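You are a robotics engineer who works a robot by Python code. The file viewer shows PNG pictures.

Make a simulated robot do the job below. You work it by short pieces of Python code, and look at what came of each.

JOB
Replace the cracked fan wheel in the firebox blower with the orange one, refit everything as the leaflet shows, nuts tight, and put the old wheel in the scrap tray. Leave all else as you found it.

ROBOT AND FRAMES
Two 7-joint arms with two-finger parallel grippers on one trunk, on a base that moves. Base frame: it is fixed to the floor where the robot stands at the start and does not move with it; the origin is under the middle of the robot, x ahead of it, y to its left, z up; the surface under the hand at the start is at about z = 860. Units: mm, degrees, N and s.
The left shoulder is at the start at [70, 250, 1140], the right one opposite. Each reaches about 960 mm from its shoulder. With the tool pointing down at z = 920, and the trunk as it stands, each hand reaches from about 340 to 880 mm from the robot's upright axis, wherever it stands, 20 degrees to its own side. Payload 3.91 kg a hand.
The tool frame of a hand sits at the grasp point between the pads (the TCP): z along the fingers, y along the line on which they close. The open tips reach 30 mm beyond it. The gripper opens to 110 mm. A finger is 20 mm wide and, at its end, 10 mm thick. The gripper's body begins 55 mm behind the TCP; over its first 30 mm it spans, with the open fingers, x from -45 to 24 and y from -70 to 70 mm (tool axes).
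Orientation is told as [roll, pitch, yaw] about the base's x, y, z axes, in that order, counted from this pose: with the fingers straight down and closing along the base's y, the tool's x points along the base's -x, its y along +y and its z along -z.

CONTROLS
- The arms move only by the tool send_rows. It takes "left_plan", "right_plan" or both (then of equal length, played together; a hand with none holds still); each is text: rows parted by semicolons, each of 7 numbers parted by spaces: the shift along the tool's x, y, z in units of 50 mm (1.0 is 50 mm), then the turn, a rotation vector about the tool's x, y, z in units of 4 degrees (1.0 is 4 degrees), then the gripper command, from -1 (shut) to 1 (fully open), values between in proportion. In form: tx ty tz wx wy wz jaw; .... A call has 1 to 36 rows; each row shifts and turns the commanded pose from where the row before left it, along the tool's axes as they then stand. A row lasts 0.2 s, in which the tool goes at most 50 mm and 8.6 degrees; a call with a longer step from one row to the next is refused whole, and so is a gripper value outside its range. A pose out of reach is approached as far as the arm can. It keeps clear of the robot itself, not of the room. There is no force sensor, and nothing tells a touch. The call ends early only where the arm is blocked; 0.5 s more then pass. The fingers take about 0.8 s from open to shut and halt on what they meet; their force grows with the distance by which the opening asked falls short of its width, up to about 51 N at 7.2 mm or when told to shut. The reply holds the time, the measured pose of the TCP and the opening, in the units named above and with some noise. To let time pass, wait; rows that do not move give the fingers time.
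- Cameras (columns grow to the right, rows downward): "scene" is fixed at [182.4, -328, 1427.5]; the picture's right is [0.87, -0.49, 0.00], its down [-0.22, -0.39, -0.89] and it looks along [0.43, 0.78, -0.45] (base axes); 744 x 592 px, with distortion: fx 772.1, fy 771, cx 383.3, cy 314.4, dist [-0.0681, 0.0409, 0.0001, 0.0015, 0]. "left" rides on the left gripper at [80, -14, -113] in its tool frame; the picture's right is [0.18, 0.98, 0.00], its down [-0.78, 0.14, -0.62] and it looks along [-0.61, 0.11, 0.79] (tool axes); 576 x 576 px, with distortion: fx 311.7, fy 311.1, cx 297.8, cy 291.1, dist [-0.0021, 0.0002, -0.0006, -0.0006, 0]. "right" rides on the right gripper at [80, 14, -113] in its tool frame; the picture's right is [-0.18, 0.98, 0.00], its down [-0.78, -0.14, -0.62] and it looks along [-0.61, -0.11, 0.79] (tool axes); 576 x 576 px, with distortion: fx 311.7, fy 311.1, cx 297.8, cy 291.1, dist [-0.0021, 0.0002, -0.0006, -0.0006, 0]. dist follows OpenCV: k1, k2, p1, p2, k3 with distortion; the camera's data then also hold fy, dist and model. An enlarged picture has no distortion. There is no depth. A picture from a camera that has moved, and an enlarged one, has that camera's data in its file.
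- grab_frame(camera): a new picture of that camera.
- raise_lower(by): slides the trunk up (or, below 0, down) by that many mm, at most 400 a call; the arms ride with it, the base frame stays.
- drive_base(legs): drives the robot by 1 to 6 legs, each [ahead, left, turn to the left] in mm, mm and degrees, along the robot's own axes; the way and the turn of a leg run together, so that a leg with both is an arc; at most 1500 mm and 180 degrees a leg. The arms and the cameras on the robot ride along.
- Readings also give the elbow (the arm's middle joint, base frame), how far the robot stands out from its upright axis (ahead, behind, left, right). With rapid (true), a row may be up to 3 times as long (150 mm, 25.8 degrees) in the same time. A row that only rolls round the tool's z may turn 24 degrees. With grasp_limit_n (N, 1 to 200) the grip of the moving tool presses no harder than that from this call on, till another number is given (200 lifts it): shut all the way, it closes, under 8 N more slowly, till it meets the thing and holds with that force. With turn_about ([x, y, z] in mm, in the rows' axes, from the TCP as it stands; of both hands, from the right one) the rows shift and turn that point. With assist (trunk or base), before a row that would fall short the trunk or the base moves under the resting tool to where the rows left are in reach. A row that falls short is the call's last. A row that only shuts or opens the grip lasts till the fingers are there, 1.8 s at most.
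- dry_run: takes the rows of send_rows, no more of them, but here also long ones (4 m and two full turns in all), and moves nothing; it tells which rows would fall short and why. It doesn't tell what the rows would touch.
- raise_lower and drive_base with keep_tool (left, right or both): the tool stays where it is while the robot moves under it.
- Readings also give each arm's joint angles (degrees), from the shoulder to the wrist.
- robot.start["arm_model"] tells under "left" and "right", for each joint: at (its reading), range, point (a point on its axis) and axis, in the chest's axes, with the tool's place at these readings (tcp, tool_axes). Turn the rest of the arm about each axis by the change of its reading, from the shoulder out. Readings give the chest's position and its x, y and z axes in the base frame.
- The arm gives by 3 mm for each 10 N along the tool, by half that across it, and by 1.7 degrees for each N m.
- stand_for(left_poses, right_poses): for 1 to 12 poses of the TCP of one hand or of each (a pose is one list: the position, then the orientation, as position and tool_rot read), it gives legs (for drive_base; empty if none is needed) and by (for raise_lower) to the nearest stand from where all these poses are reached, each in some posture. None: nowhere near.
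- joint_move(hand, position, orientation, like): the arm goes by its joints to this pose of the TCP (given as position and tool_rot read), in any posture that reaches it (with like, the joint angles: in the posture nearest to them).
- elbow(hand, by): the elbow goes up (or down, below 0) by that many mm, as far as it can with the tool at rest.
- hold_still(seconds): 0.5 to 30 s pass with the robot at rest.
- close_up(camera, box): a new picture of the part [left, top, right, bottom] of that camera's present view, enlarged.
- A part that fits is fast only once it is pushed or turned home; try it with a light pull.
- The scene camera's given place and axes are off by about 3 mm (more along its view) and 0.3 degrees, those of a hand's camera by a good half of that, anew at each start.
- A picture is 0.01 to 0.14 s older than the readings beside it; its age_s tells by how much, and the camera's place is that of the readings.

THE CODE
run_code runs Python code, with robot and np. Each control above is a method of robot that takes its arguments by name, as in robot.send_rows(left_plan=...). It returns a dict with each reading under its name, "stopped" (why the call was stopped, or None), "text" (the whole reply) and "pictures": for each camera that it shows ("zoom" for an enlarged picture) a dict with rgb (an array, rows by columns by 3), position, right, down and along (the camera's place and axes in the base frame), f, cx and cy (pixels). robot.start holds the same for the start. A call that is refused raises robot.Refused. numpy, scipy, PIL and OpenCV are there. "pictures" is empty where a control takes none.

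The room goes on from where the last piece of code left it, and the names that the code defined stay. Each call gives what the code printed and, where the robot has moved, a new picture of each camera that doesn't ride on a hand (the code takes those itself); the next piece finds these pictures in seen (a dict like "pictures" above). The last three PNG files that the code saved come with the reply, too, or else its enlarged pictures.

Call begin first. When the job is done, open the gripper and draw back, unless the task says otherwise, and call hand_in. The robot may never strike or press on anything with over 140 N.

Request:
begin()

```text
The code runs in /workdir/runs/start0.
time: 0.0
left_position: [434.7, 559.5, 1165.7]
left_tool_rot: [0.0, 0.2, 0.0]
left_gripper_width: 110.1
left_joint angles: [3.7, 106.4, 14.9, 100.8, 110.2, -104.4, 15.0]
left_elbow: [81.9, 630.6, 1259.0]
right_position: [577.1, 13.0, 1159.7]
right_tool_rot: [-0.1, 0.1, 0.0]
right_gripper_width: 109.8
right_joint angles: [96.4, 10.7, -66.4, 82.8, 93.4, -115.2, 74.1]
right_elbow: [462.4, -308.9, 1193.9]
trunk travel left (down, up): [-575.0, 365.0]
robot x, y, heading: [0.9, 3.1, 0.1]
stands out: [627.0, 290.0, 709.0, 384.0]
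chest position: [4.1, 2.4, 1140.2]
chest axes: [[1.0, 0.0, -0.0034], [0.0, 1.0, -0.0019], [0.0034, 0.0019, 1.0]]
at 0 s; pictures: scene
```

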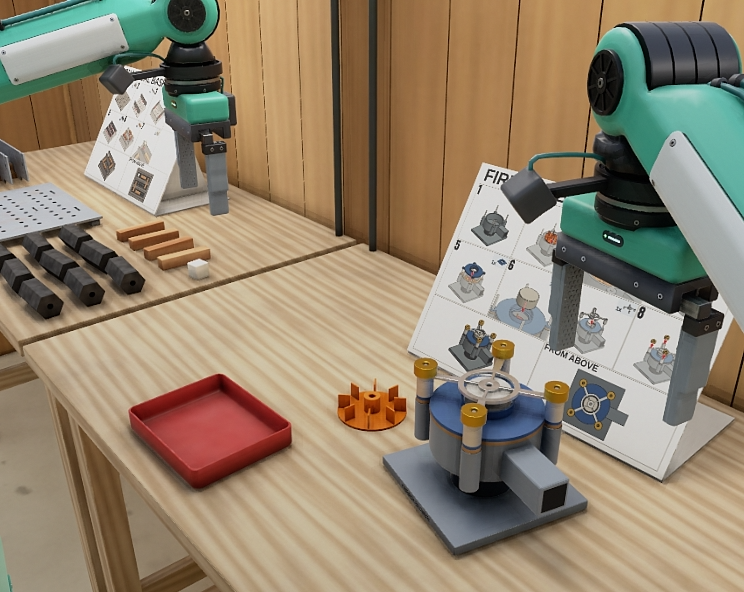

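```python
from PIL import Image
import json
print({k:(v if k not in('pictures',) else list(v.keys())) for k,v in robot.start.items()})
def save(p,name):
    Image.fromarray(p['rgb']).save(name)
r=robot.grab_frame(camera='right'); save(r['pictures']['right'],'r.png'); print({k:v for k,v in r['pictures']['right'].items() if k!='rgb'})
r=robot.grab_frame(camera='left'); save(r['pictures']['left'],'l.png')
r=robot.close_up(camera='scene',box=[370,320,610,560]); save(r['pictures']['zoom'],'z.png');print({k:v for k,v in r['pictures']['zoom'].items() if k!='rgb'}, r['pictures']['zoom']['rgb'].shape)
```

```text
{'stopped': None, 'text': 'time: 0.0\nleft_position: [434.7, 559.5, 1165.7]\nleft_tool_rot: [0.0, 0.2, 0.0]\nleft_gripper_width: 110.1\nleft_joint angles: [3.7, 106.4, 14.9, 100.8, 110.2, -104.4, 15.0]\nleft_elbow: [81.9, 630.6, 1259.0]\nright_position: [577.1, 13.0, 1159.7]\nright_tool_rot: [-0.1, 0.1, 0.0]\nright_gripper_width: 109.8\nright_joint angles: [96.4, 10.7, -66.4, 82.8, 93.4, -115.2, 74.1]\nright_elbow: [462.4, -308.9, 1193.9]\ntrunk travel left (down, up): [-575.0, 365.0]\nrobot x, y, heading: [0.9, 3.1, 0.1]\nstands out: [627.0, 290.0, 709.0, 384.0]\nchest position: [4.1, 2.4, 1140.2]\nchest axes: [[1.0, 0.0, -0.0034], [0.0, 1.0, -0.0019], [0.0034, 0.0019, 1.0]]', 'time': 0.0, 'left_position': [434.7, 559.5, 1165.7], 'left_tool_rot': [0.0, 0.2, 0.0], 'left_gripper_width': 110.1, 'left_joint angles': [3.7, 106.4, 14.9, 100.8, 110.2, -104.4, 15.0], 'left_elbow': [81.9, 630.6, 1259.0], 'right_position': [577.1, 13.0, 1159.7], 'right_tool_rot': [-0.1, 0.1, 0.0], 'right_gripper_width': 109.8, 'right_joint angles': [96.4, 10.7, -66.4, 82.8, 93.4, -115.2, 74.1], 'right_elbow': [462.4, -308.9, 1193.9], 'trunk travel left (down, up)': [-575.0, 365.0], 'robot x, y,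 heading': [0.9, 3.1, 0.1], 'stands out': [627.0, 290.0, 709.0, 384.0], 'chest position': [4.1, 2.4, 1140.2], 'chest axes': [[1.0, 0.0, -0.0034], [0.0, 1.0, -0.0019], [0.0034, 0.0019, 1.0]], 'pictures': ['scene', 'right', 'left'], 'arm_model': {'left': {'at': [3.75, 106.45, 14.91, 100.82, 110.18, -104.41, 15.01], 'range': [[-66.0, 170.0], [-23.0, 147.0], [-147.0, 147.0], [2.0, 144.0], [-164.0, 164.0], [-115.0, 115.0], [-172.0, 172.0]], 'point': [[66.2, 172.2, 0.9], [66.2, 247.8, 1.0], [63.8, 362.8, 35.2], [77.3, 629.7, 121.0], [191.1, 618.5, 157.8], [426.0, 555.0, 221.6], [426.3, 555.2, 166.6]], 'axis': [[0.0, -1.0, -0.0019], [0.9976, -0.0001, 0.0687], [0.0195, -0.9585, -0.2843], [0.3204, 0.2754, -0.9064], [-0.9339, 0.2521, -0.2536], [-0.2595, -0.9657, -0.0045], [-0.0058, -0.0031, 1.0]], 'slides': [False, False, False, False, False, False, False], 'tcp': [427.1, 555.6, 31.6], 'tool_axes': [[-1.0, 0.0005, -0.0058], [0.0005, 1.0, 0.0031], [0.0058, 0.0031, -1.0]]}, 'right': {'at': [96.38, 10.71, -66.36, 82.76, 93.4, -115.25, 74.11], 'range': [[-66.0, 170.0], [-23.0, 147.0], [-147.0, 147.0], [2.0, 144.0], [-164.0, 164.0], [-115.0, 115.0], [-172.0, 172.0]], 'point': [[66.2, -176.6, 0.2], [66.2, -252.2, 0.1], [183.3, -274.5, 13.5], [459.1, -308.6, 53.3], [507.2, -211.7, 105.4], [568.9, 6.8, 213.7], [569.2, 7.0, 158.7]], 'axis': [[0.0, -1.0, -0.0019], [0.1144, 0.0019, -0.9934], [0.9761, -0.1861, 0.1121], [-0.1788, -0.3957, 0.9008], [0.2453, 0.8687, 0.4303], [0.9617, -0.2739, 0.0048], [0.0058, 0.0027, -1.0]], 'slides': [False, False, False, False, False, False, False], 'tcp': [570.0, 7.4, 23.7], 'tool_axes': [[-1.0, 0.0002, -0.0058], [0.0002, 1.0, 0.0027], [0.0058, 0.0027, -1.0]]}}}
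{'position': array([ 498.2,   24.3, 1273. ]), 'right': array([ 0.1794,  0.9838, -0.0013]), 'down': array([ 0.7752, -0.1406,  0.616 ]), 'along': array([ 0.6058, -0.1115, -0.7878]), 'f': 311.7, 'cx': 297.8, 'cy': 291.1, 'fy': 311.1, 'dist': array([-0.0021,  0.0002, -0.0006, -0.0006,  0.    ]), 'model': 'radial', 'age_s': 0.037}
{'position': array([ 182.4, -328. , 1427.5]), 'right': array([ 0.8735, -0.4869,  0.    ]), 'down': array([-0.2193, -0.3934, -0.8928]), 'along': array([ 0.4347,  0.7799, -0.4504]), 'f': 1875.6, 'cx': 110.2, 'cy': -13.7, 'age_s': 0.024} (590, 744, 3)
at 0 s; pictures: r.png, l.png, z.png
```

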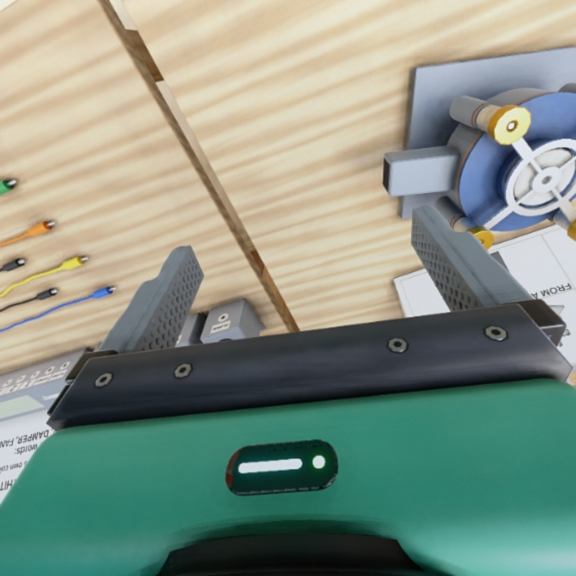

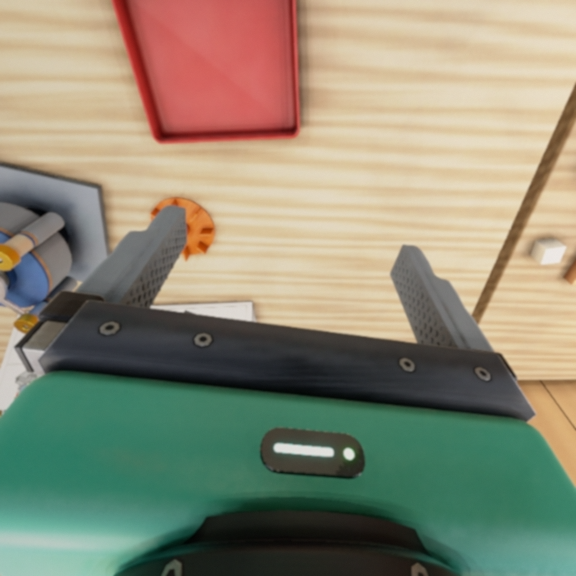

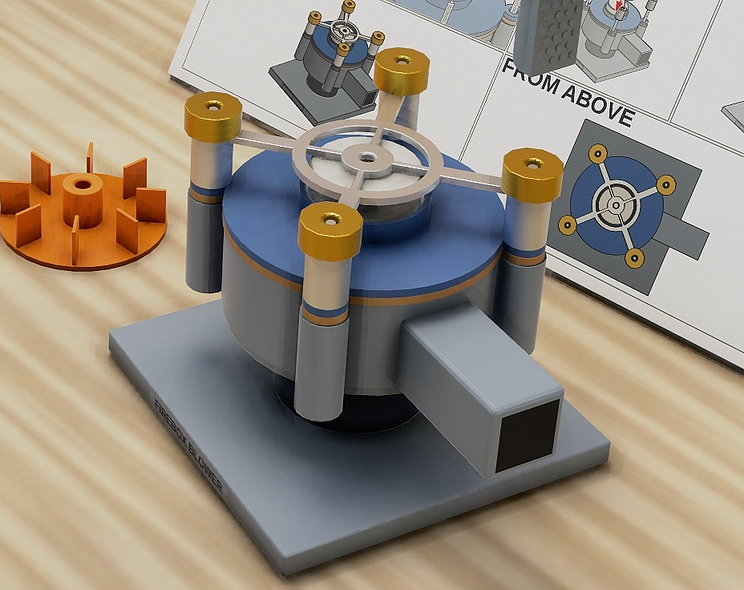

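```python
from scipy.spatial.transform import Rotation as Rot
import cv2, time
np.set_printoptions(precision=2,suppress=True,linewidth=150)
R0=np.diag([-1.,1,-1])
def rpy2R(rpy): return Rot.from_euler('xyz',rpy,degrees=True).as_matrix()@R0
def R2rpy(R): return Rot.from_matrix(R@R0.T).as_euler('xyz',degrees=True)
S={'last':robot.start}
JAW={'left':1.0,'right':1.0}
def upd(r):
    if 'left_position' in r: S['last']=r
    return r
def pose(h,r=None):
    r=r or S['last']
    return np.array(r[h+'_position'],float), rpy2R(r[h+'_tool_rot'])
def w2j(w): return float(np.clip(w/55.-1,-1,1))
def rows_between(p0,Ra,p1,Rb,jaw,step=40,rstep=7,n=None):
    d=np.linalg.norm(p1-p0); rv=Rot.from_matrix(Ra.T@Rb).as_rotvec(degrees=True); a=np.linalg.norm(rv)
    if n is None: n=max(1,int(np.ceil(d/step)),int(np.ceil(a/rstep)))
    rows=[];R=Ra
    for i in range(n):
        t=R.T@((p1-p0)/n)/50.; w=rv/n/4.
        rows.append(list(t)+list(w)+[jaw])
        R=R@Rot.from_rotvec(rv/n,degrees=True).as_matrix()
    return rows
def fmt(rows): return '; '.join(' '.join('%.5f'%x for x in r) for r in rows)
def brief(r,h):
    print(h,'t=%.1f'%r['time'],r[h+'_position'],r[h+'_tool_rot'],'w',r[h+'_gripper_width'],'stop',r['stopped'])
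r=upd(robot.hold_still(seconds=0.5))
p,R=pose('right')
rows=rows_between(p,R,np.array([520,-230,1200.]),rpy2R([0,0,0]),1)
r=upd(robot.send_rows(right_plan=fmt(rows)))
print(r['text']); print(r['pictures'].keys())
r=robot.close_up(camera='scene',box=[400,150,744,490]); save(r['pictures']['zoom'],'z.png')
```

```text
time: 3.0
left_position: [434.9, 559.3, 1165.7]
left_tool_rot: [-0.1, 0.2, 0.0]
left_gripper_width: 110.1
left_joint angles: [3.5, 106.6, 15.0, 100.5, 110.4, -104.4, 14.7]
left_elbow: [81.8, 631.9, 1256.4]
right_position: [521.4, -233.5, 1201.1]
right_tool_rot: [-0.1, 0.1, 0.0]
right_gripper_width: 109.8
right_joint angles: [120.8, 46.8, -91.6, 102.4, 115.6, -105.5, 58.8]
right_elbow: [317.4, -527.2, 1285.5]
right joints allow a turn about the tool's z of: [120.0, -230.0]
trunk travel left (down, up): [-575.0, 365.0]
robot x, y, heading: [0.9, 3.1, 0.1]
stands out: [574.0, 290.0, 707.0, 600.0]
chest position: [3.4, 1.1, 1137.2]
chest axes: [[1.0, -0.0001, -0.0029], [0.0001, 1.0, -0.0009], [0.0029, 0.0009, 1.0]]
dict_keys([])
at 3 s; pictures: scene, z.png
```

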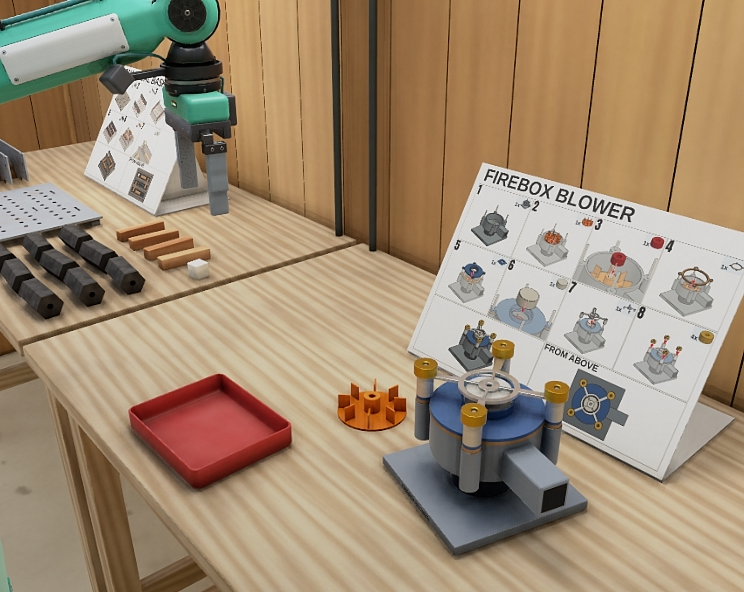

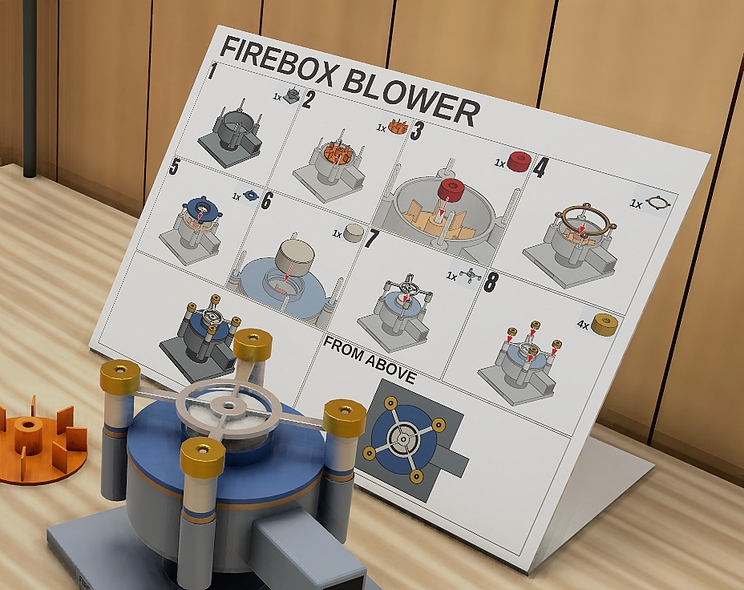

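```python
def zoom(cam,box,name=None):
    r=robot.close_up(camera=cam,box=[int(b) for b in box]); p=r['pictures']['zoom']
    if name: save(p,name)
    return p
zoom('scene',[455,175,605,295],'z1.png');zoom('scene',[570,200,744,335],'z2.png');zoom('scene',[435,235,585,355],'z3.png')
```

```text
at 3 s; pictures: z1.png, z2.png, z3.png
```

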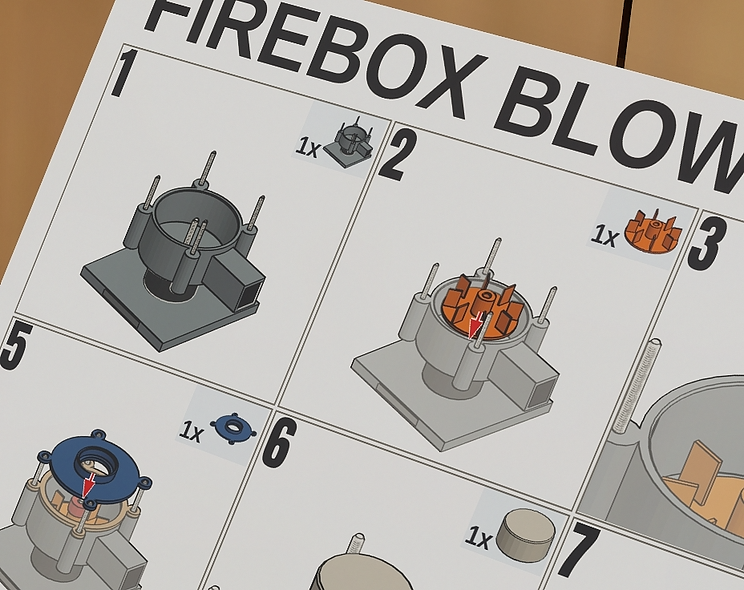

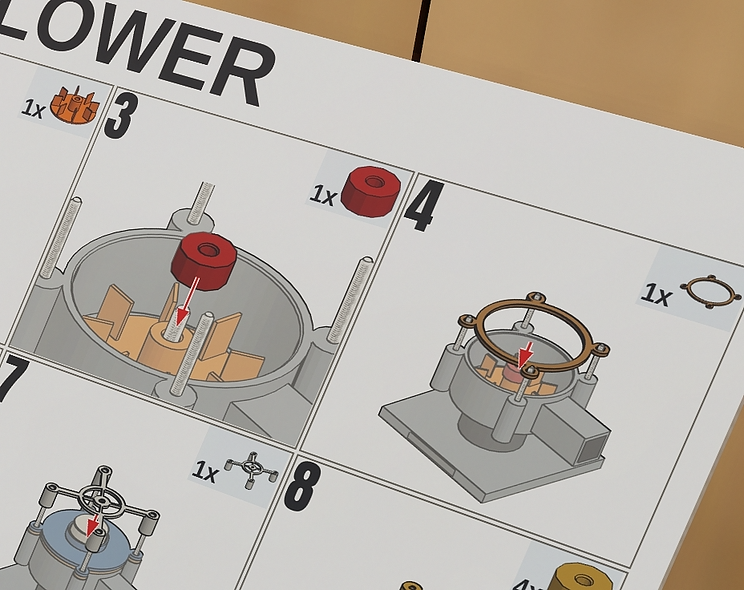

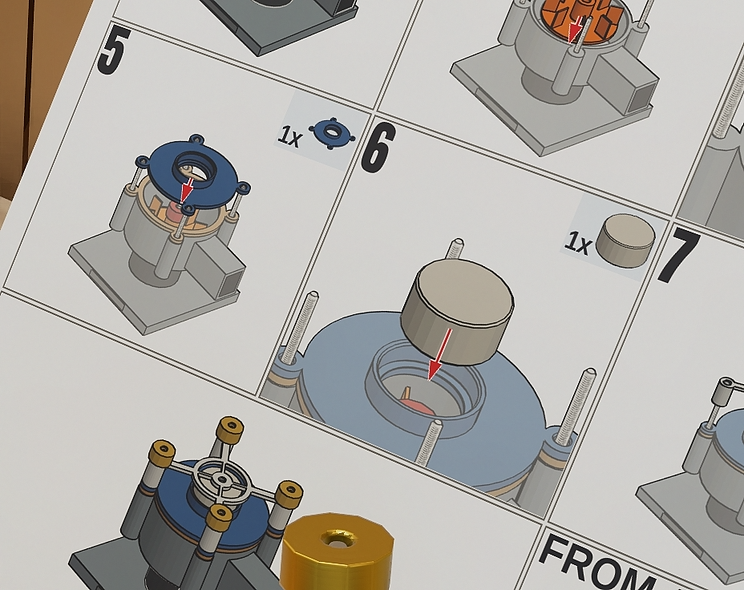

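```python
zoom('scene',[550,280,724,410],'z1.png');zoom('scene',[540,350,670,450],'z2.png');zoom('scene',[405,330,585,475],'z3.png')
```

```text
at 3 s; pictures: z1.png, z2.png, z3.png
```

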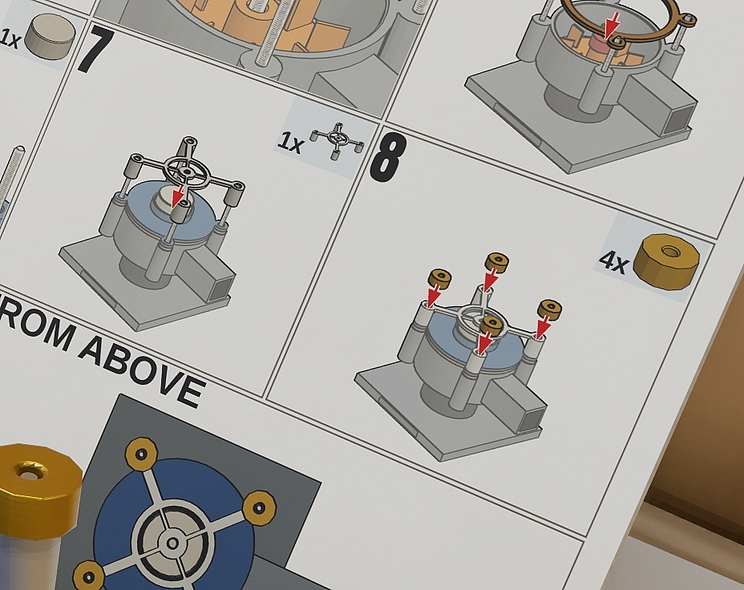

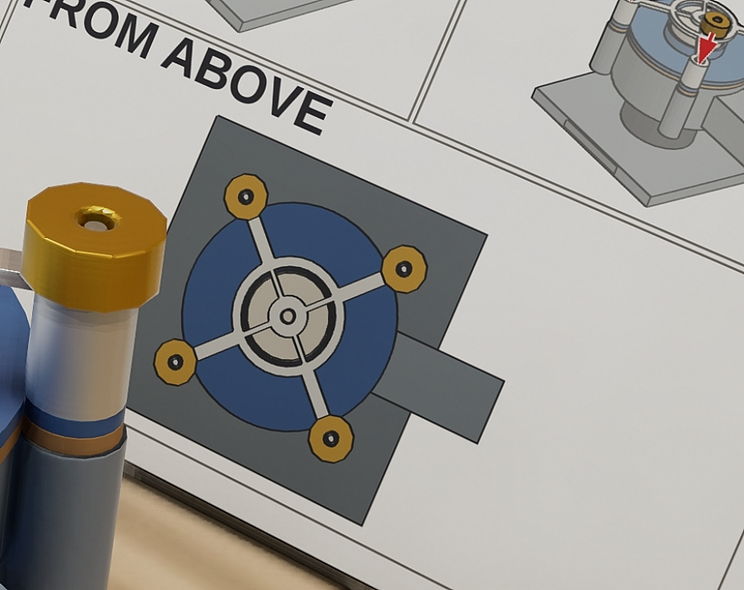

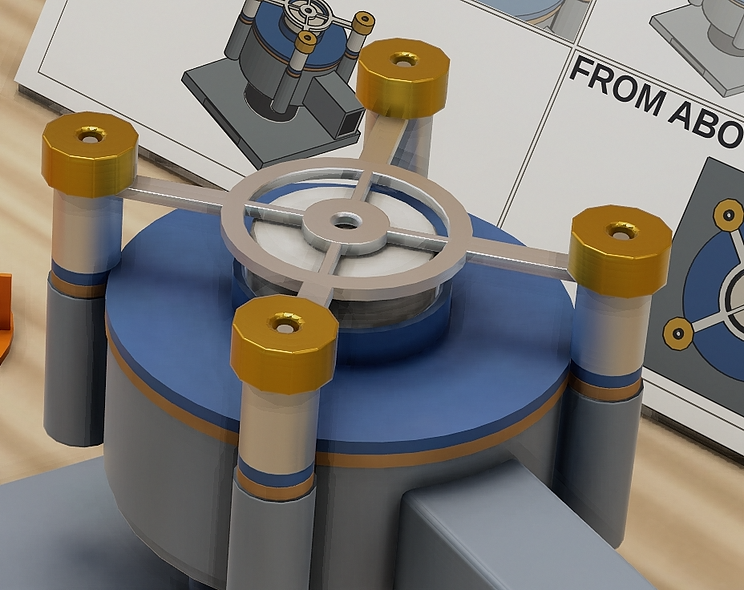

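```python
def ray(p,u,v):
    f=p['f']; fy=p.get('fy',f)
    if 'dist' in p and p['dist'] is not None:
        K=np.array([[f,0,p['cx']],[0,fy,p['cy']],[0,0,1.]])
        x,y=cv2.undistortPoints(np.array([[[u,v]]],float),K,np.array(p['dist'],float))[0,0]
    else: x,y=(u-p['cx'])/f,(v-p['cy'])/fy
    d=x*np.array(p['right'])+y*np.array(p['down'])+np.array(p['along'])
    return np.array(p['position'],float),d/np.linalg.norm(d)
def onz(p,u,v,z):
    o,d=ray(p,u,v); return o+d*(z-o[2])/d[2]
def proj(p,X):
    X=np.atleast_2d(np.array(X,float))-np.array(p['position'])
    c=np.stack([X@np.array(p['right']),X@np.array(p['down']),X@np.array(p['along'])],1)
    f=p['f']; fy=p.get('fy',f)
    K=np.array([[f,0,p['cx']],[0,fy,p['cy']],[0,0,1.]])
    dist=np.array(p['dist'],float) if p.get('dist') is not None else np.zeros(5)
    return cv2.projectPoints(c,np.zeros(3),np.zeros(3),K,dist)[0][:,0]
def tri(obs):
    A=np.zeros((3,3));b=np.zeros(3);rs=[]
    for p,u,v in obs:
        o,d=ray(p,u,v);M=np.eye(3)-np.outer(d,d);A+=M;b+=M@o;rs.append((o,M))
    X=np.linalg.solve(A,b); return X,[round(float(np.linalg.norm(M@(X-o))),2) for o,M in rs]
sc=robot.start['pictures']['scene']; pr=robot.start['pictures']['right']; pl=robot.start['pictures']['left']
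print('nut',tri([(sc,473,410),(pr,511,125)]))
print('guard',tri([(sc,489,383),(pr,547,180)]))
for n,uv in dict(A=(473,410),B=(426,365),C=(503,346),D=(556,388)).items(): print(n,onz(sc,*uv,1000))
print('wheel',tri([(sc,372,396),(pl,183,228)]),onz(sc,372,412,862))
for uv in [(129,412),(219,375),(291,424),(197,471)]: print('tray',onz(sc,*uv,885))
for uv in [(383,458),(453,547),(587,501)]: print('base',onz(sc,*uv,870))
for uv in [(408,352),(663,480),(736,418),(23,347),(365,244),(225,590)]: print('leaf/table',onz(sc,*uv,860))
print(tri([(sc,453,547),(pr,415,68)]))
```

```text
nut (array([573.03, 183.69, 998.86]), [3.61, 3.61])
guard (array([630.64, 234.57, 985.34]), [3.61, 3.61])
A [ 570.14  185.67 1000.  ]
B [ 575.97  282.7  1000.  ]
C [ 675.05  276.07 1000.  ]
D [ 668.72  176.97 1000.  ]
wheel (array([582.36, 421.55, 879.02]), [1.04, 1.04]) [577.86 411.75 862.  ]
tray [294.11 528.93 885.  ]
tray [422.68 560.37 885.  ]
tray [462.92 406.62 885.  ]
tray [334.45 372.86 885.  ]
base [537.8  310.46 870.  ]
base [528.11 148.32 870.  ]
base [694.13 134.89 870.  ]
leaf/table [701.65 528.1  860.  ]
leaf/table [804.9  127.17 860.  ]
leaf/table [984.79 169.61 860.  ]
leaf/table [195.49 826.06 860.  ]
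leaf/table [850.2  945.11 860.  ]
leaf/table [310.19 214.29 860.  ]
(array([533.23, 146.76, 867.09]), [5.14, 5.14])
at 3 s; pictures: none, as the robot has not moved
```

```python
def send(h,rows,**kw):
    r=None
    for i in range(0,len(rows),36):
        r=upd(robot.send_rows(**{h+'_plan':fmt(rows[i:i+36])},**kw))
        if r['stopped']: print('STOPPED',r['stopped']); break
    return r
def move(h,p1,R1=None,jaw=None,step=40,rstep=7,n=None,**kw):
    p,R=pose(h)
    if R1 is None: R1=R
    R1=np.array(R1,float)
    if R1.shape==(3,): R1=rpy2R(R1)
    if jaw is not None: JAW[h]=jaw
    return send(h,rows_between(p,R,np.array(p1,float),R1,JAW[h],step,rstep,n),**kw)
r=move('left',[560,240,1110],[0,0,0]); brief(r,'left')
for i in range(4):
    r=send('left',[[0]*6+[1]]); brief(r,'left')
for i in range(3):
    r=move('left',[560,240,1110],[0,0,0]); brief(r,'left')
print(r['text'])
r=robot.grab_frame(camera='left'); save(r['pictures']['left'],'l.png')
```

```text
left t=6.0 [556.2, 238.5, 1111.1] [-0.1, -0.2, 0.0] w 110.1 stop None
left t=6.4 [556.0, 238.3, 1111.0] [-0.1, -0.1, 0.0] w 110.1 stop None
left t=6.7 [555.9, 238.4, 1111.0] [-0.1, -0.1, 0.0] w 110.1 stop None
left t=7.0 [555.9, 238.4, 1111.0] [-0.1, -0.1, 0.0] w 110.1 stop None
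left t=7.3 [556.0, 238.4, 1111.0] [-0.1, -0.1, 0.0] w 110.1 stop None
left t=8.1 [561.1, 239.9, 1110.0] [-0.1, -0.1, 0.0] w 110.1 stop None
left t=8.4 [561.4, 239.9, 1109.9] [-0.1, -0.1, 0.0] w 110.1 stop None
left t=8.7 [561.3, 239.9, 1109.9] [-0.1, -0.1, 0.0] w 110.1 stop None
time: 8.7
left_position: [561.3, 239.9, 1109.9]
left_tool_rot: [-0.1, -0.1, 0.0]
left_gripper_width: 110.1
left_joint angles: [-42.0, 140.4, 49.2, 102.7, 123.3, -78.1, 46.4]
left_elbow: [292.8, 493.0, 1366.7]
right_position: [520.2, -233.2, 1201.1]
right_tool_rot: [-0.1, 0.1, 0.0]
right_gripper_width: 109.8
right_joint angles: [120.8, 46.9, -91.5, 102.6, 115.6, -105.4, 59.0]
right_elbow: [318.2, -528.3, 1285.8]
left joints allow a turn about the tool's z of: [220.0, -130.0]
trunk travel left (down, up): [-575.0, 365.0]
robot x, y, heading: [0.9, 3.1, 0.1]
stands out: [616.0, 290.0, 580.0, 601.0]
chest position: [3.6, 0.7, 1140.2]
chest axes: [[1.0, 0.0, -0.0037], [0.0, 1.0, 0.0001], [0.0037, -0.0001, 1.0]]
at 9 s; pictures: scene, l.png
```

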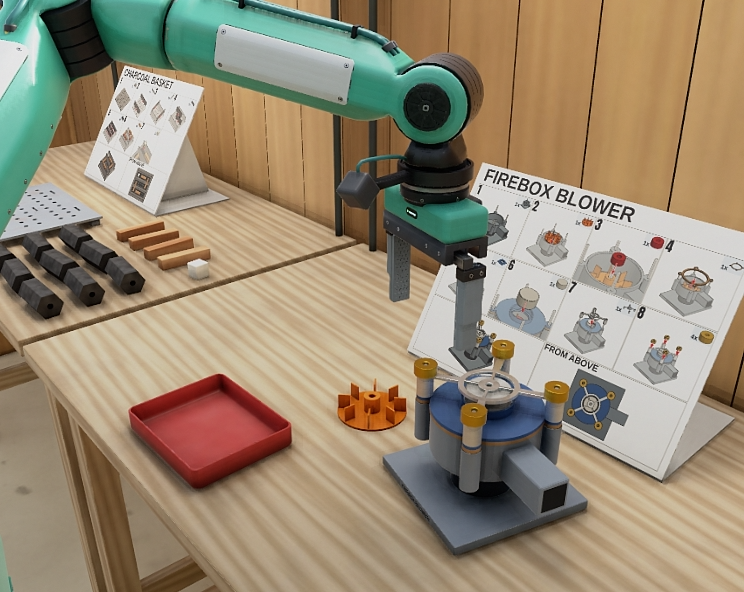

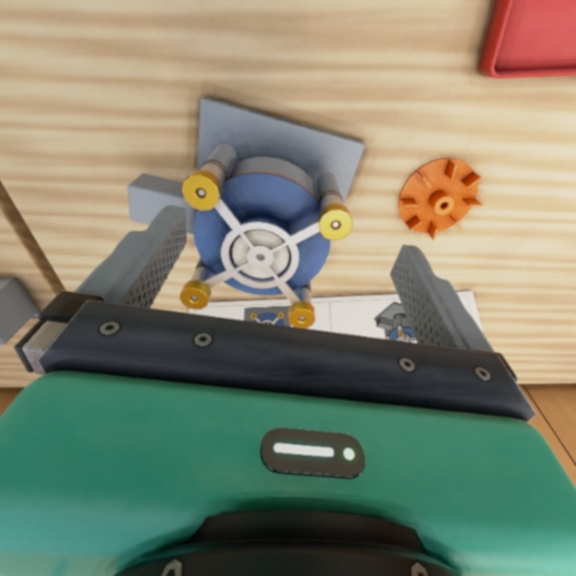

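```python
def rel(h,d,w=(0,0,0),jaw=None,n=1,**kw):
    # shift in base frame mm, turn rotvec in base frame deg
    p,R=pose(h)
    if jaw is not None: JAW[h]=jaw
    R1=Rot.from_rotvec(np.array(w,float),degrees=True).as_matrix()@R
    return send(h,rows_between(p,R,p+np.array(d,float),R1,JAW[h],n=n),**kw)
for d in [(-1,0,0)]*5+[(1,0,0)]*5+[(0,1,0)]*3+[(0,-1,0)]*3+[(0,0,1)]*3+[(0,0,-1)]*3:
    r=rel('left',d); print(d,r['time'],r['left_position'],r['left_tool_rot'],r['chest position'])
r=upd(robot.hold_still(seconds=2)); brief(r,'left')
```

```text
(-1, 0, 0) 9.1 [560.7, 241.1, 1110.0] [0.3, 0.4, 0.1] [3.6, 0.7, 1140.2]
(-1, 0, 0) 9.7 [559.1, 240.8, 1109.2] [0.3, 0.4, 0.1] [3.5, 0.7, 1140.2]
(-1, 0, 0) 10.6 [558.2, 242.1, 1110.9] [0.3, 0.4, 0.1] [3.6, 0.7, 1140.2]
(-1, 0, 0) 11.2 [556.7, 241.4, 1109.5] [0.3, 0.4, 0.1] [3.6, 0.8, 1140.2]
(-1, 0, 0) 11.9 [554.2, 241.5, 1111.0] [0.3, 0.4, 0.1] [3.5, 0.7, 1140.2]
(1, 0, 0) 12.4 [555.2, 240.8, 1111.9] [0.3, 0.4, 0.1] [3.6, 0.7, 1140.2]
(1, 0, 0) 13.1 [556.6, 240.8, 1109.9] [0.3, 0.5, 0.1] [3.6, 0.7, 1140.2]
(1, 0, 0) 13.7 [559.1, 239.9, 1111.6] [0.3, 0.4, 0.1] [3.6, 0.7, 1140.2]
(1, 0, 0) 14.2 [560.1, 240.1, 1109.3] [0.3, 0.5, 0.1] [3.6, 0.7, 1140.2]
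(1, 0, 0) 14.6 [560.6, 241.1, 1110.1] [0.3, 0.5, 0.1] [3.6, 0.7, 1140.2]
(0, 1, 0) 15.3 [559.2, 240.9, 1110.6] [0.3, 0.4, 0.1] [3.6, 0.7, 1140.2]
(0, 1, 0) 15.9 [560.8, 243.4, 1110.5] [0.3, 0.4, 0.1] [3.6, 0.7, 1140.2]
(0, 1, 0) 16.3 [560.0, 243.7, 1110.5] [0.3, 0.4, 0.1] [3.6, 0.7, 1140.2]
(0, -1, 0) 16.9 [560.0, 242.2, 1111.2] [0.3, 0.4, 0.1] [3.6, 0.6, 1140.2]
(0, -1, 0) 17.1 [560.0, 242.3, 1111.1] [0.3, 0.5, 0.1] [3.6, 0.8, 1140.2]
(0, -1, 0) 17.5 [559.9, 242.4, 1109.3] [0.3, 0.4, 0.1] [3.6, 0.7, 1140.2]
(0, 0, 1) 17.9 [559.9, 241.4, 1110.5] [0.3, 0.5, 0.1] [3.6, 0.7, 1140.2]
(0, 0, 1) 18.3 [559.0, 240.1, 1112.3] [0.3, 0.5, 0.1] [3.6, 0.7, 1140.2]
(0, 0, 1) 18.8 [560.5, 241.3, 1114.0] [0.3, 0.5, 0.1] [3.6, 0.7, 1140.2]
(0, 0, -1) 19.3 [559.5, 241.9, 1111.9] [0.3, 0.5, 0.1] [3.6, 0.7, 1140.2]
(0, 0, -1) 20.0 [561.9, 241.8, 1111.9] [0.3, 0.5, 0.1] [3.7, 0.8, 1140.0]
(0, 0, -1) 20.4 [560.7, 241.8, 1110.8] [0.3, 0.4, 0.1] [3.6, 0.7, 1140.0]
left t=22.4 [560.7, 241.7, 1110.8] [0.3, 0.5, 0.1] w 110.1 stop None
at 22 s; pictures: scene
```

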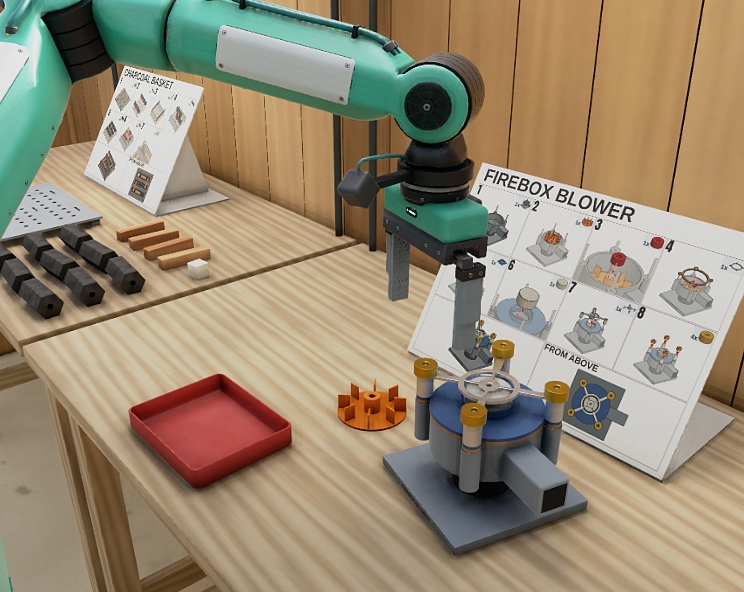

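```python
def grab(cam,name=None):
    r=robot.grab_frame(camera=cam); upd(r); p=r['pictures'][cam]
    if name: save(p,name)
    return p
r=robot.close_up(camera='left',box=[170,160,360,350]); print(r.keys()); save(r['pictures']['zoom'],'z1.png')
zoom('left',[153,143,249,239],'z2.png'); zoom('left',[385,150,495,260],'z3.png')
```

```text
dict_keys(['stopped', 'text', '3.03 times; it has an f, cx and cy of its own', 'pictures'])
at 22 s; pictures: z1.png, z2.png, z3.png
```

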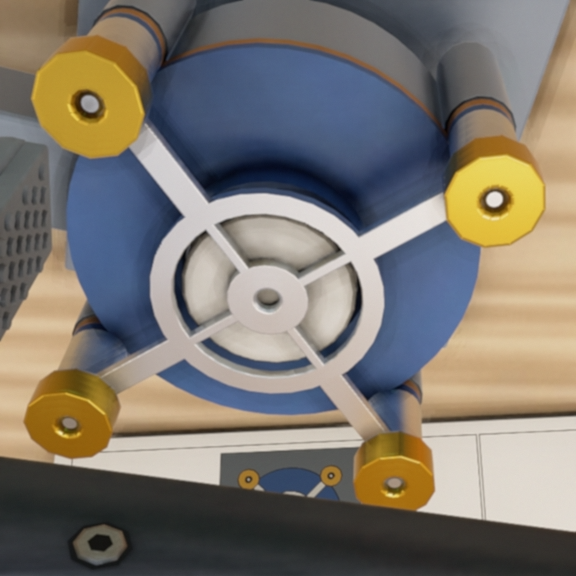

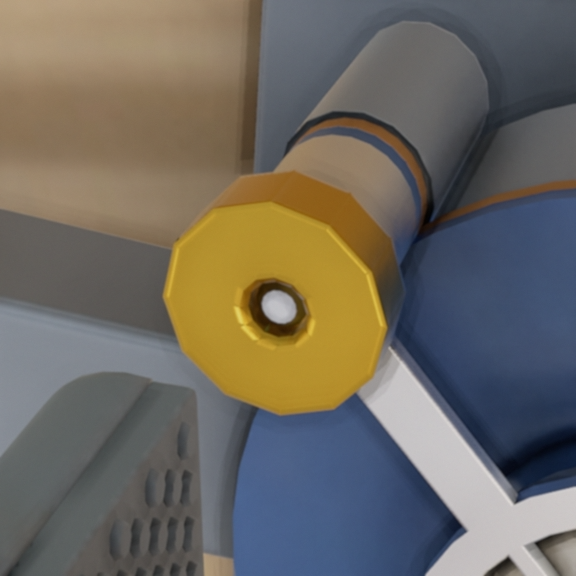

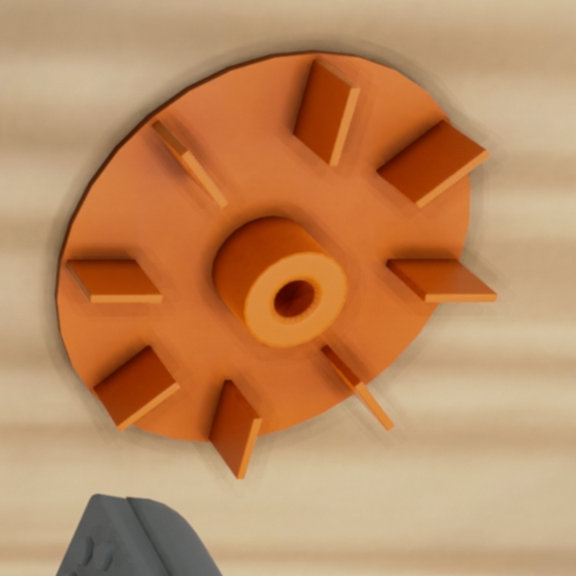

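```python
def zoomat(cam,X,size=96,full=None,name=None):
    full=full or grab(cam)
    u,v=proj(full,X)[0]
    H,W=full['rgb'].shape[:2]
    sx=size; sy=size*H/W
    l=int(np.clip(round(u-sx/2),0,W-sx)); t=int(np.clip(round(v-sy/2),0,H-sy))
    return zoom(cam,[l,t,l+sx,t+round(sy)],name)
def find_tip(p,X,rad=70):
    u,v=proj(p,X)[0]
    hsv=cv2.cvtColor(p['rgb'],cv2.COLOR_RGB2HSV).astype(int)
    gold=((hsv[...,1]>90)&(hsv[...,0]>10)&(hsv[...,0]<36)).astype(np.uint8)
    m=((hsv[...,1]<70)&(hsv[...,2]>110)).astype(np.uint8)
    n,lab,st,cen=cv2.connectedComponentsWithStats(m)
    best=None
    dist=np.linalg.norm(np.array(X)-p['position']); rpx=2.0*p['f']/dist
    for i in range(1,n):
        a=st[i,4]
        if a<0.25*np.pi*rpx**2 or a>2.5*np.pi*rpx**2: continue
        c=cen[i]; d=np.hypot(c[0]-u,c[1]-v)
        if d>rad*p['f']/dist/7: continue
        ang=np.linspace(0,2*np.pi,24,endpoint=False)
        xs=np.clip((c[0]+3.6*rpx*np.cos(ang)).astype(int),0,gold.shape[1]-1); ys=np.clip((c[1]+3.6*rpx*np.sin(ang)).astype(int),0,gold.shape[0]-1)
        g=gold[ys,xs].mean()
        if g<0.7: continue
        if best is None or d<best[0]: best=(d,c,a/(np.pi*rpx**2))
    return best
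NUT0=dict(A=[571,184,998],B=[577,281,998],C=[675,275,998],D=[669,177,998])
OBS=[]
def observe(cam,tag):
    full=grab(cam); out=[]
    for k,X in NUT0.items():
        u,v=proj(full,X)[0]
        if not(15<u<561 and 15<v<400): continue
        z=zoomat(cam,X,full=full); b=find_tip(z,X)
        if b is not None:
            OBS.append(dict(cam=cam,tag=tag,k=k,p={a:c for a,c in z.items() if a!='rgb'},uv=b[1])); out.append((k,round(b[0],1),round(b[2],2)))
    print(tag,out)
    return full
observe('left','0')
ctr=np.array([623,229,0.])
ims=[]
for yaw,off,z in [(0,20,1090),(60,20,1100),(115,25,1090),(0,70,1140),(-60,20,1090),(-120,25,1100),(-180,20,1090)]:
    a=np.radians(yaw); P=ctr-off*np.array([np.cos(a),np.sin(a),0])+[0,0,z]
    r=move('left',P,[0,0,yaw]); r=upd(robot.hold_still(seconds=0.5)); brief(r,'left'); print(r['left_joint angles'])
    ims.append(observe('left',str((yaw,off,z)))['rgb'])
ims.append(ims[-1]*0)
Image.fromarray(np.vstack([np.hstack([i[:400] for i in ims[k:k+2]]) for k in (0,2,4,6)])).save('m.png')
```

```text
0 []
left t=24.4 [604.7, 230.6, 1087.7] [0.2, -0.4, 0.0] w 110.1 stop None
[-47.6, 144.7, 49.7, 95.6, 122.4, -76.3, 44.2]
(0, 20, 1090) [('B', np.float64(79.4), np.float64(1.41))]
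left t=27.9 [610.6, 209.6, 1102.6] [0.2, 0.1, 59.9] w 110.1 stop None
[-49.4, 146.4, 53.5, 93.0, 122.9, -79.1, 105.1]
(60, 20, 1100) [('B', np.float64(30.8), np.float64(1.12)), ('C', np.float64(66.3), np.float64(0.96))]
left t=30.4 [633.5, 206.5, 1089.0] [0.1, 0.2, 115.0] w 110.1 stop None
[-55.3, 146.5, 58.9, 88.7, 118.9, -81.3, 160.1]
(115, 25, 1090) [('A', np.float64(62.8), np.float64(1.23)), ('B', np.float64(2.4), np.float64(0.92)), ('C', np.float64(55.5), np.float64(1.4))]
left t=34.7 [552.7, 228.0, 1139.3] [0.1, 0.0, 0.1] w 110.1 stop None
[-51.5, 136.2, 67.7, 102.2, 117.1, -90.1, 53.2]
(0, 70, 1140) [('B', np.float64(61.9), np.float64(1.2))]
left t=37.4 [614.8, 247.1, 1091.7] [-0.1, -0.1, -59.8] w 110.1 stop None
[-57.7, 138.8, 64.7, 93.1, 113.5, -86.1, -14.1]
(-60, 20, 1090) []
left t=40.1 [635.6, 250.8, 1099.9] [-0.2, 0.2, -120.0] w 110.1 stop None
[-59.4, 140.2, 66.7, 88.5, 112.8, -88.3, -76.6]
(-120, 25, 1100) [('B', np.float64(72.1), np.float64(1.26))]
left t=42.7 [641.6, 229.4, 1089.5] [0.1, -0.1, 180.0] w 110.1 stop None
[-60.3, 143.0, 66.4, 87.2, 113.4, -86.6, -135.4]
(-180, 20, 1090) [('A', np.float64(68.2), np.float64(0.87)), ('B', np.float64(32.5), np.float64(1.02))]
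at 43 s; pictures: scene, m.png
```

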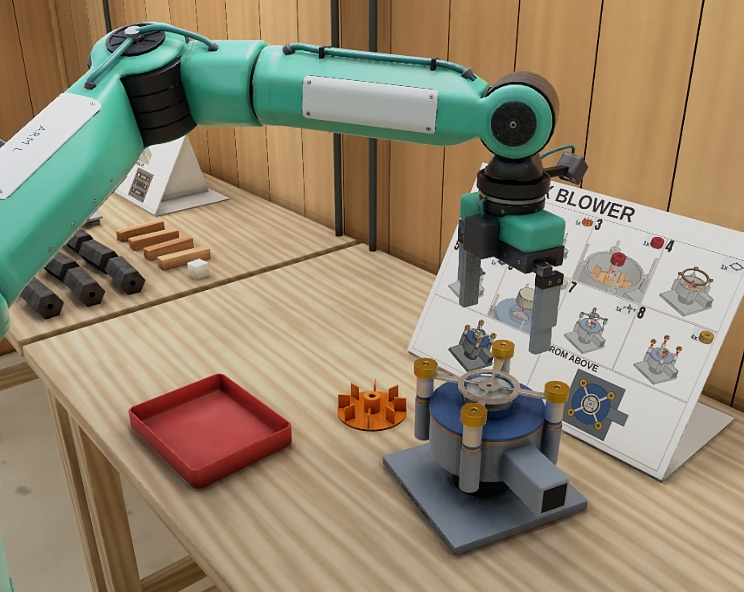

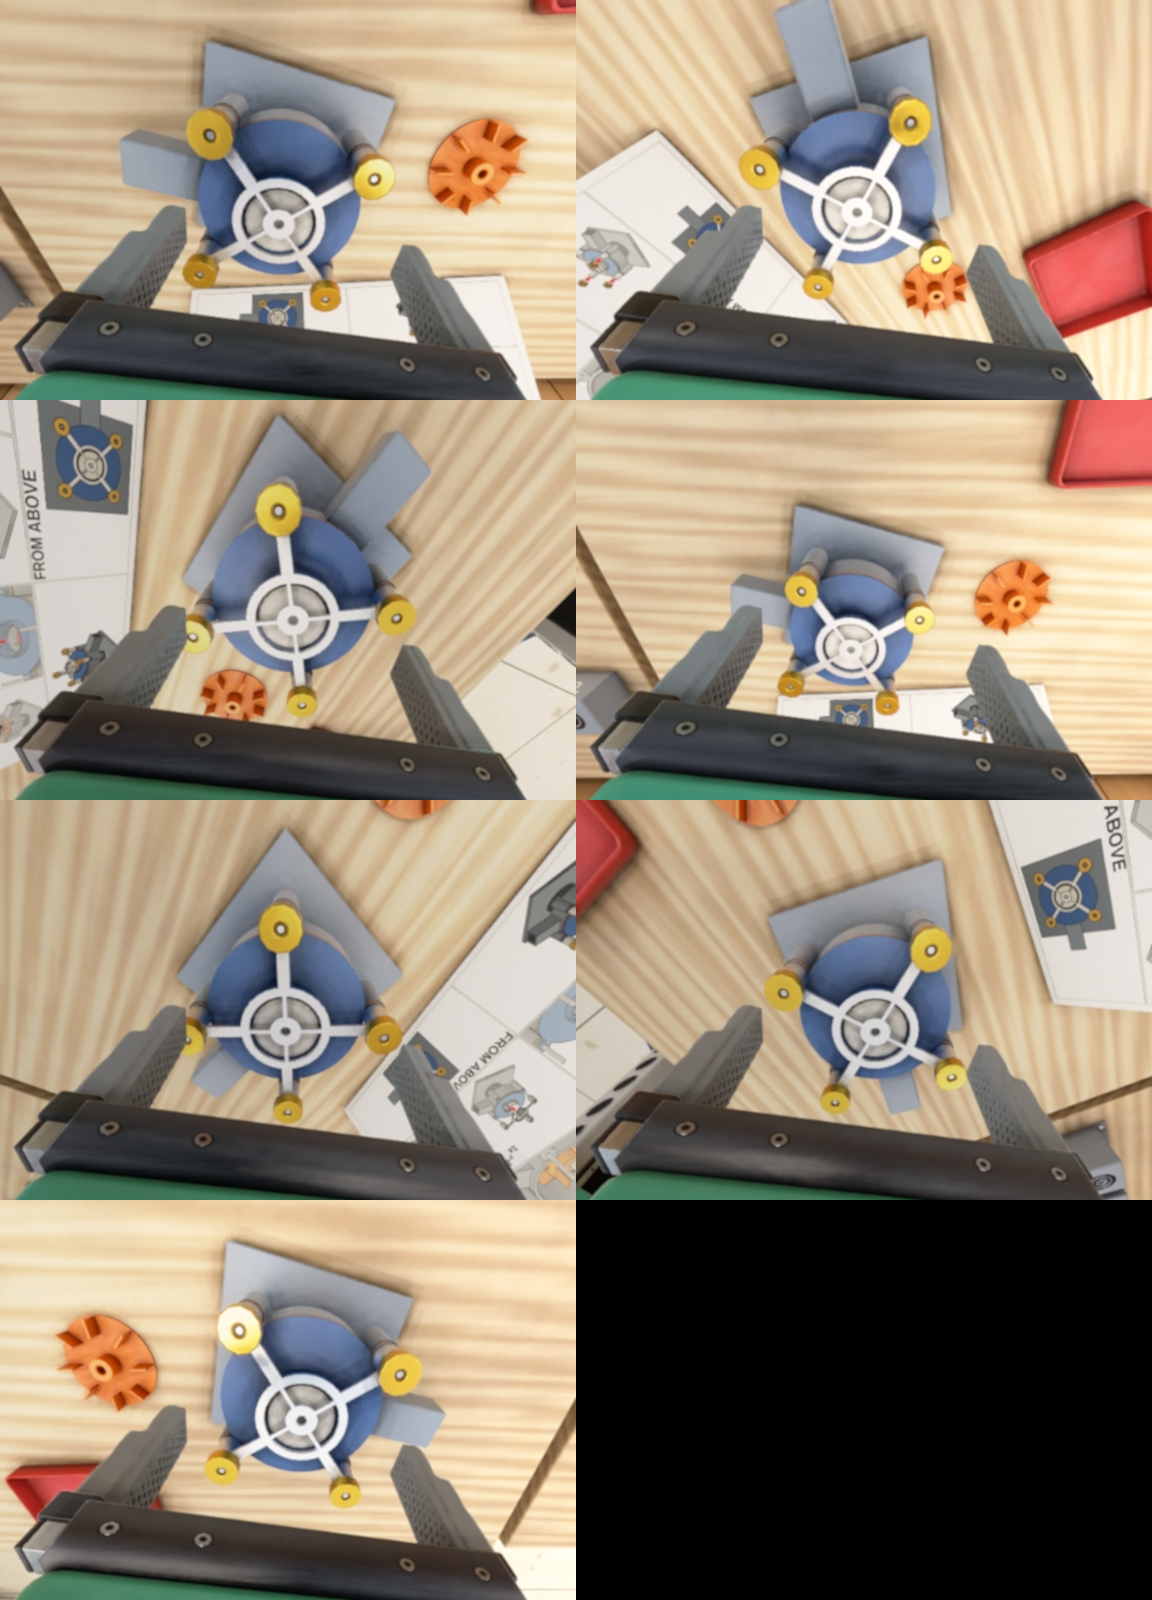

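```python
for k in 'ABCD':
    o=[(q['p'],*q['uv']) for q in OBS if q['k']==k]
    if len(o)>1: print(k,tri(o))
AM=robot.start['arm_model']
def fk(h,q):
    m=AM[h]; T=np.eye(4); pts=[]
    for i in range(7):
        a=np.array(m['axis'][i],float);a/=np.linalg.norm(a);p=np.array(m['point'][i],float)
        Ri=Rot.from_rotvec(a*(q[i]-m['at'][i]),degrees=True).as_matrix()
        pts.append(T[:3,:3]@p+T[:3,3])
        Ti=np.eye(4);Ti[:3,:3]=Ri;Ti[:3,3]=p-Ri@p;T=T@Ti
    return T[:3,:3]@np.array(m['tcp'])+T[:3,3],T[:3,:3]@np.array(m['tool_axes']).T,pts
r=S['last']; P,Rr,_=fk('left',r['left_joint angles']); print(P+r['chest position'],R2rpy(Rr))
from scipy.optimize import least_squares
def ik(h,P,R,q0,wc=0.02):
    rg=np.array(AM[h]['range']);mid=rg.mean(1);half=(rg[:,1]-rg[:,0])/2
    def f(q):
        p,r,_=fk(h,q)
        return np.r_[p-P,Rot.from_matrix(r.T@R).as_rotvec(degrees=True)*3,wc*10*((q-mid)/half)[:6]**3]
    s=least_squares(f,np.clip(q0,rg[:,0]+1,rg[:,1]-1),bounds=(rg[:,0],rg[:,1])); return s.x,np.linalg.norm(s.fun[:6])
for dz in (0,100,200,300):
  for P in ([620,230,1020],[620,230,1120],[450,250,890]):
    q,e=ik('left',np.array(P)-[4,1,1140+dz],rpy2R([0,0,0]),[80,40,70,90,-90,-90,0]); q2,e2=ik('left',np.array(P)-[4,1,1140+dz],rpy2R([0,0,0]),[60,60,-60,90,90,-90,0])
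    print(dz,P,q.round(0),round(e,1),fk('left',q)[2][3].round(0),'|',q2.round(0),round(e2,1),fk('left',q2)[2][3].round(0))
```

```text
A (array([ 572.25,  176.35, 1004.42]), [0.82, 0.82])
B (array([ 580.16,  274.6 , 1005.79]), [1.97, 1.27, 1.43, 0.9, 2.08, 1.95])
C (array([ 681.27,  268.45, 1003.66]), [1.0, 1.0])
[ 639.09  227.2  1096.71] [ -0.04   0.46 179.95]
0 [620, 230, 1020] [ 131.  -23.  147.   88. -131.  -70.  -35.] 35.4 [359. 101. 232.] | [ 104.   42. -100.   94.  100.  -89.   51.] 0.0 [366. 503.  73.]
0 [620, 230, 1120] [ 139.  -23.  147.   84. -137.  -78.  -30.] 27.7 [321. 101. 273.] | [ 115.   40. -102.   89.  109.  -95.   48.] 0.0 [356. 490. 133.]
0 [450, 250, 890] [ 127.  -23.  147.  123. -102.  -55.  -78.] 58.3 [375. 101. 210.] | [ 85.  59. -95. 126.  83. -84.  68.] 0.0 [287. 581. -17.]
100 [620, 230, 1020] [ 121.  -23.  147.   89. -124.  -62.  -40.] 36.5 [394. 101. 178.] | [ 91.  43. -97.  95.  91. -84.  52.] 0.0 [373. 506.   8.]
100 [620, 230, 1120] [ 131.  -23.  147.   88. -131.  -70.  -35.] 35.4 [359. 101. 232.] | [ 104.   42. -100.   94.  100.  -89.   51.] 0.0 [366. 503.  73.]
100 [450, 250, 890] [111. -23. 147. 117. -89. -53. -84.] 55.9 [419. 101. 121.] | [ 68.  57. -91. 121.  69. -80.  66.] 0.0 [282. 573. -87.]
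200 [620, 230, 1020] [ 110.  -23.  147.   86. -118.  -54.  -43.] 31.4 [422. 101. 113.] | [ 78.  42. -93.  92.  81. -80.  51.] 0.0 [372. 499. -62.]
200 [620, 230, 1120] [ 121.  -23.  147.   89. -124.  -62.  -40.] 36.5 [394. 101. 178.] | [ 91.  43. -97.  95.  91. -84.  52.] 0.0 [373. 506.   8.]
200 [450, 250, 890] [ 97. -23. 147. 108. -79. -49. -86.] 48.8 [438. 102.  30.] | [ 52.  53. -85. 113.  58. -75.  63.] 0.0 [ 268.  557. -155.]
300 [620, 230, 1020] [  99.  -23.  147.   81. -113.  -45.  -43.] 19.5 [437. 102.  42.] | [ 65.  38. -87.  85.  72. -76.  48.] 0.0 [ 363.  481. -132.]
300 [620, 230, 1120] [ 110.  -23.  147.   86. -118.  -54.  -43.] 31.4 [422. 101. 113.] | [ 78.  42. -93.  92.  81. -80.  51.] 0.0 [372. 499. -62.]
300 [450, 250, 890] [ 84. -23. 147.  96. -73. -41. -85.] 34.1 [435. 102. -54.] | [ 38.  47. -79. 100.  50. -70.  57.] 0.0 [ 246.  528. -221.]
at 43 s; pictures: none, as the robot has not moved
```

```python
r=move('left',[600,260,1170],[0,0,-180]); 
r=move('left',[480,400,1200],[0,0,-60],rstep=8); brief(r,'left')
r=upd(robot.raise_lower(by=100)); brief(r,'left')
try:
    r=upd(robot.joint_move(hand='left',position=[520,380,1250],orientation=[0,0,0],like=[104,55,-100,100,100,-92,50])); print(r['text'])
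except robot.Refused as e: print('refused',e)
```

```text
left t=48.1 [478.5, 401.7, 1199.6] [0.0, -0.1, -60.1] w 110.1 stop None
left t=49.9 [479.0, 403.2, 1298.8] [0.0, -0.1, -60.1] w 110.1 stop None
time: 55.9
left_position: [518.9, 380.1, 1250.3]
left_tool_rot: [-0.2, -0.1, -0.2]
left_gripper_width: 110.1
left_joint angles: [113.3, 64.3, -88.6, 104.2, 105.9, -108.6, 42.5]
left_elbow: [245.3, 602.2, 1318.1]
right_position: [520.2, -234.0, 1301.6]
right_tool_rot: [-0.1, 0.1, 0.0]
right_gripper_width: 109.8
right_joint angles: [120.5, 46.9, -91.3, 102.7, 115.4, -105.5, 59.0]
right_elbow: [317.9, -530.8, 1385.9]
trunk travel left (down, up): [-675.0, 265.0]
robot x, y, heading: [0.9, 3.1, 0.1]
stands out: [575.0, 290.0, 676.0, 601.0]
chest position: [3.5, 0.6, 1240.1]
chest axes: [[1.0, 0.0, -0.0034], [0.0, 1.0, -0.0004], [0.0034, 0.0004, 1.0]]
at 56 s; pictures: scene
```

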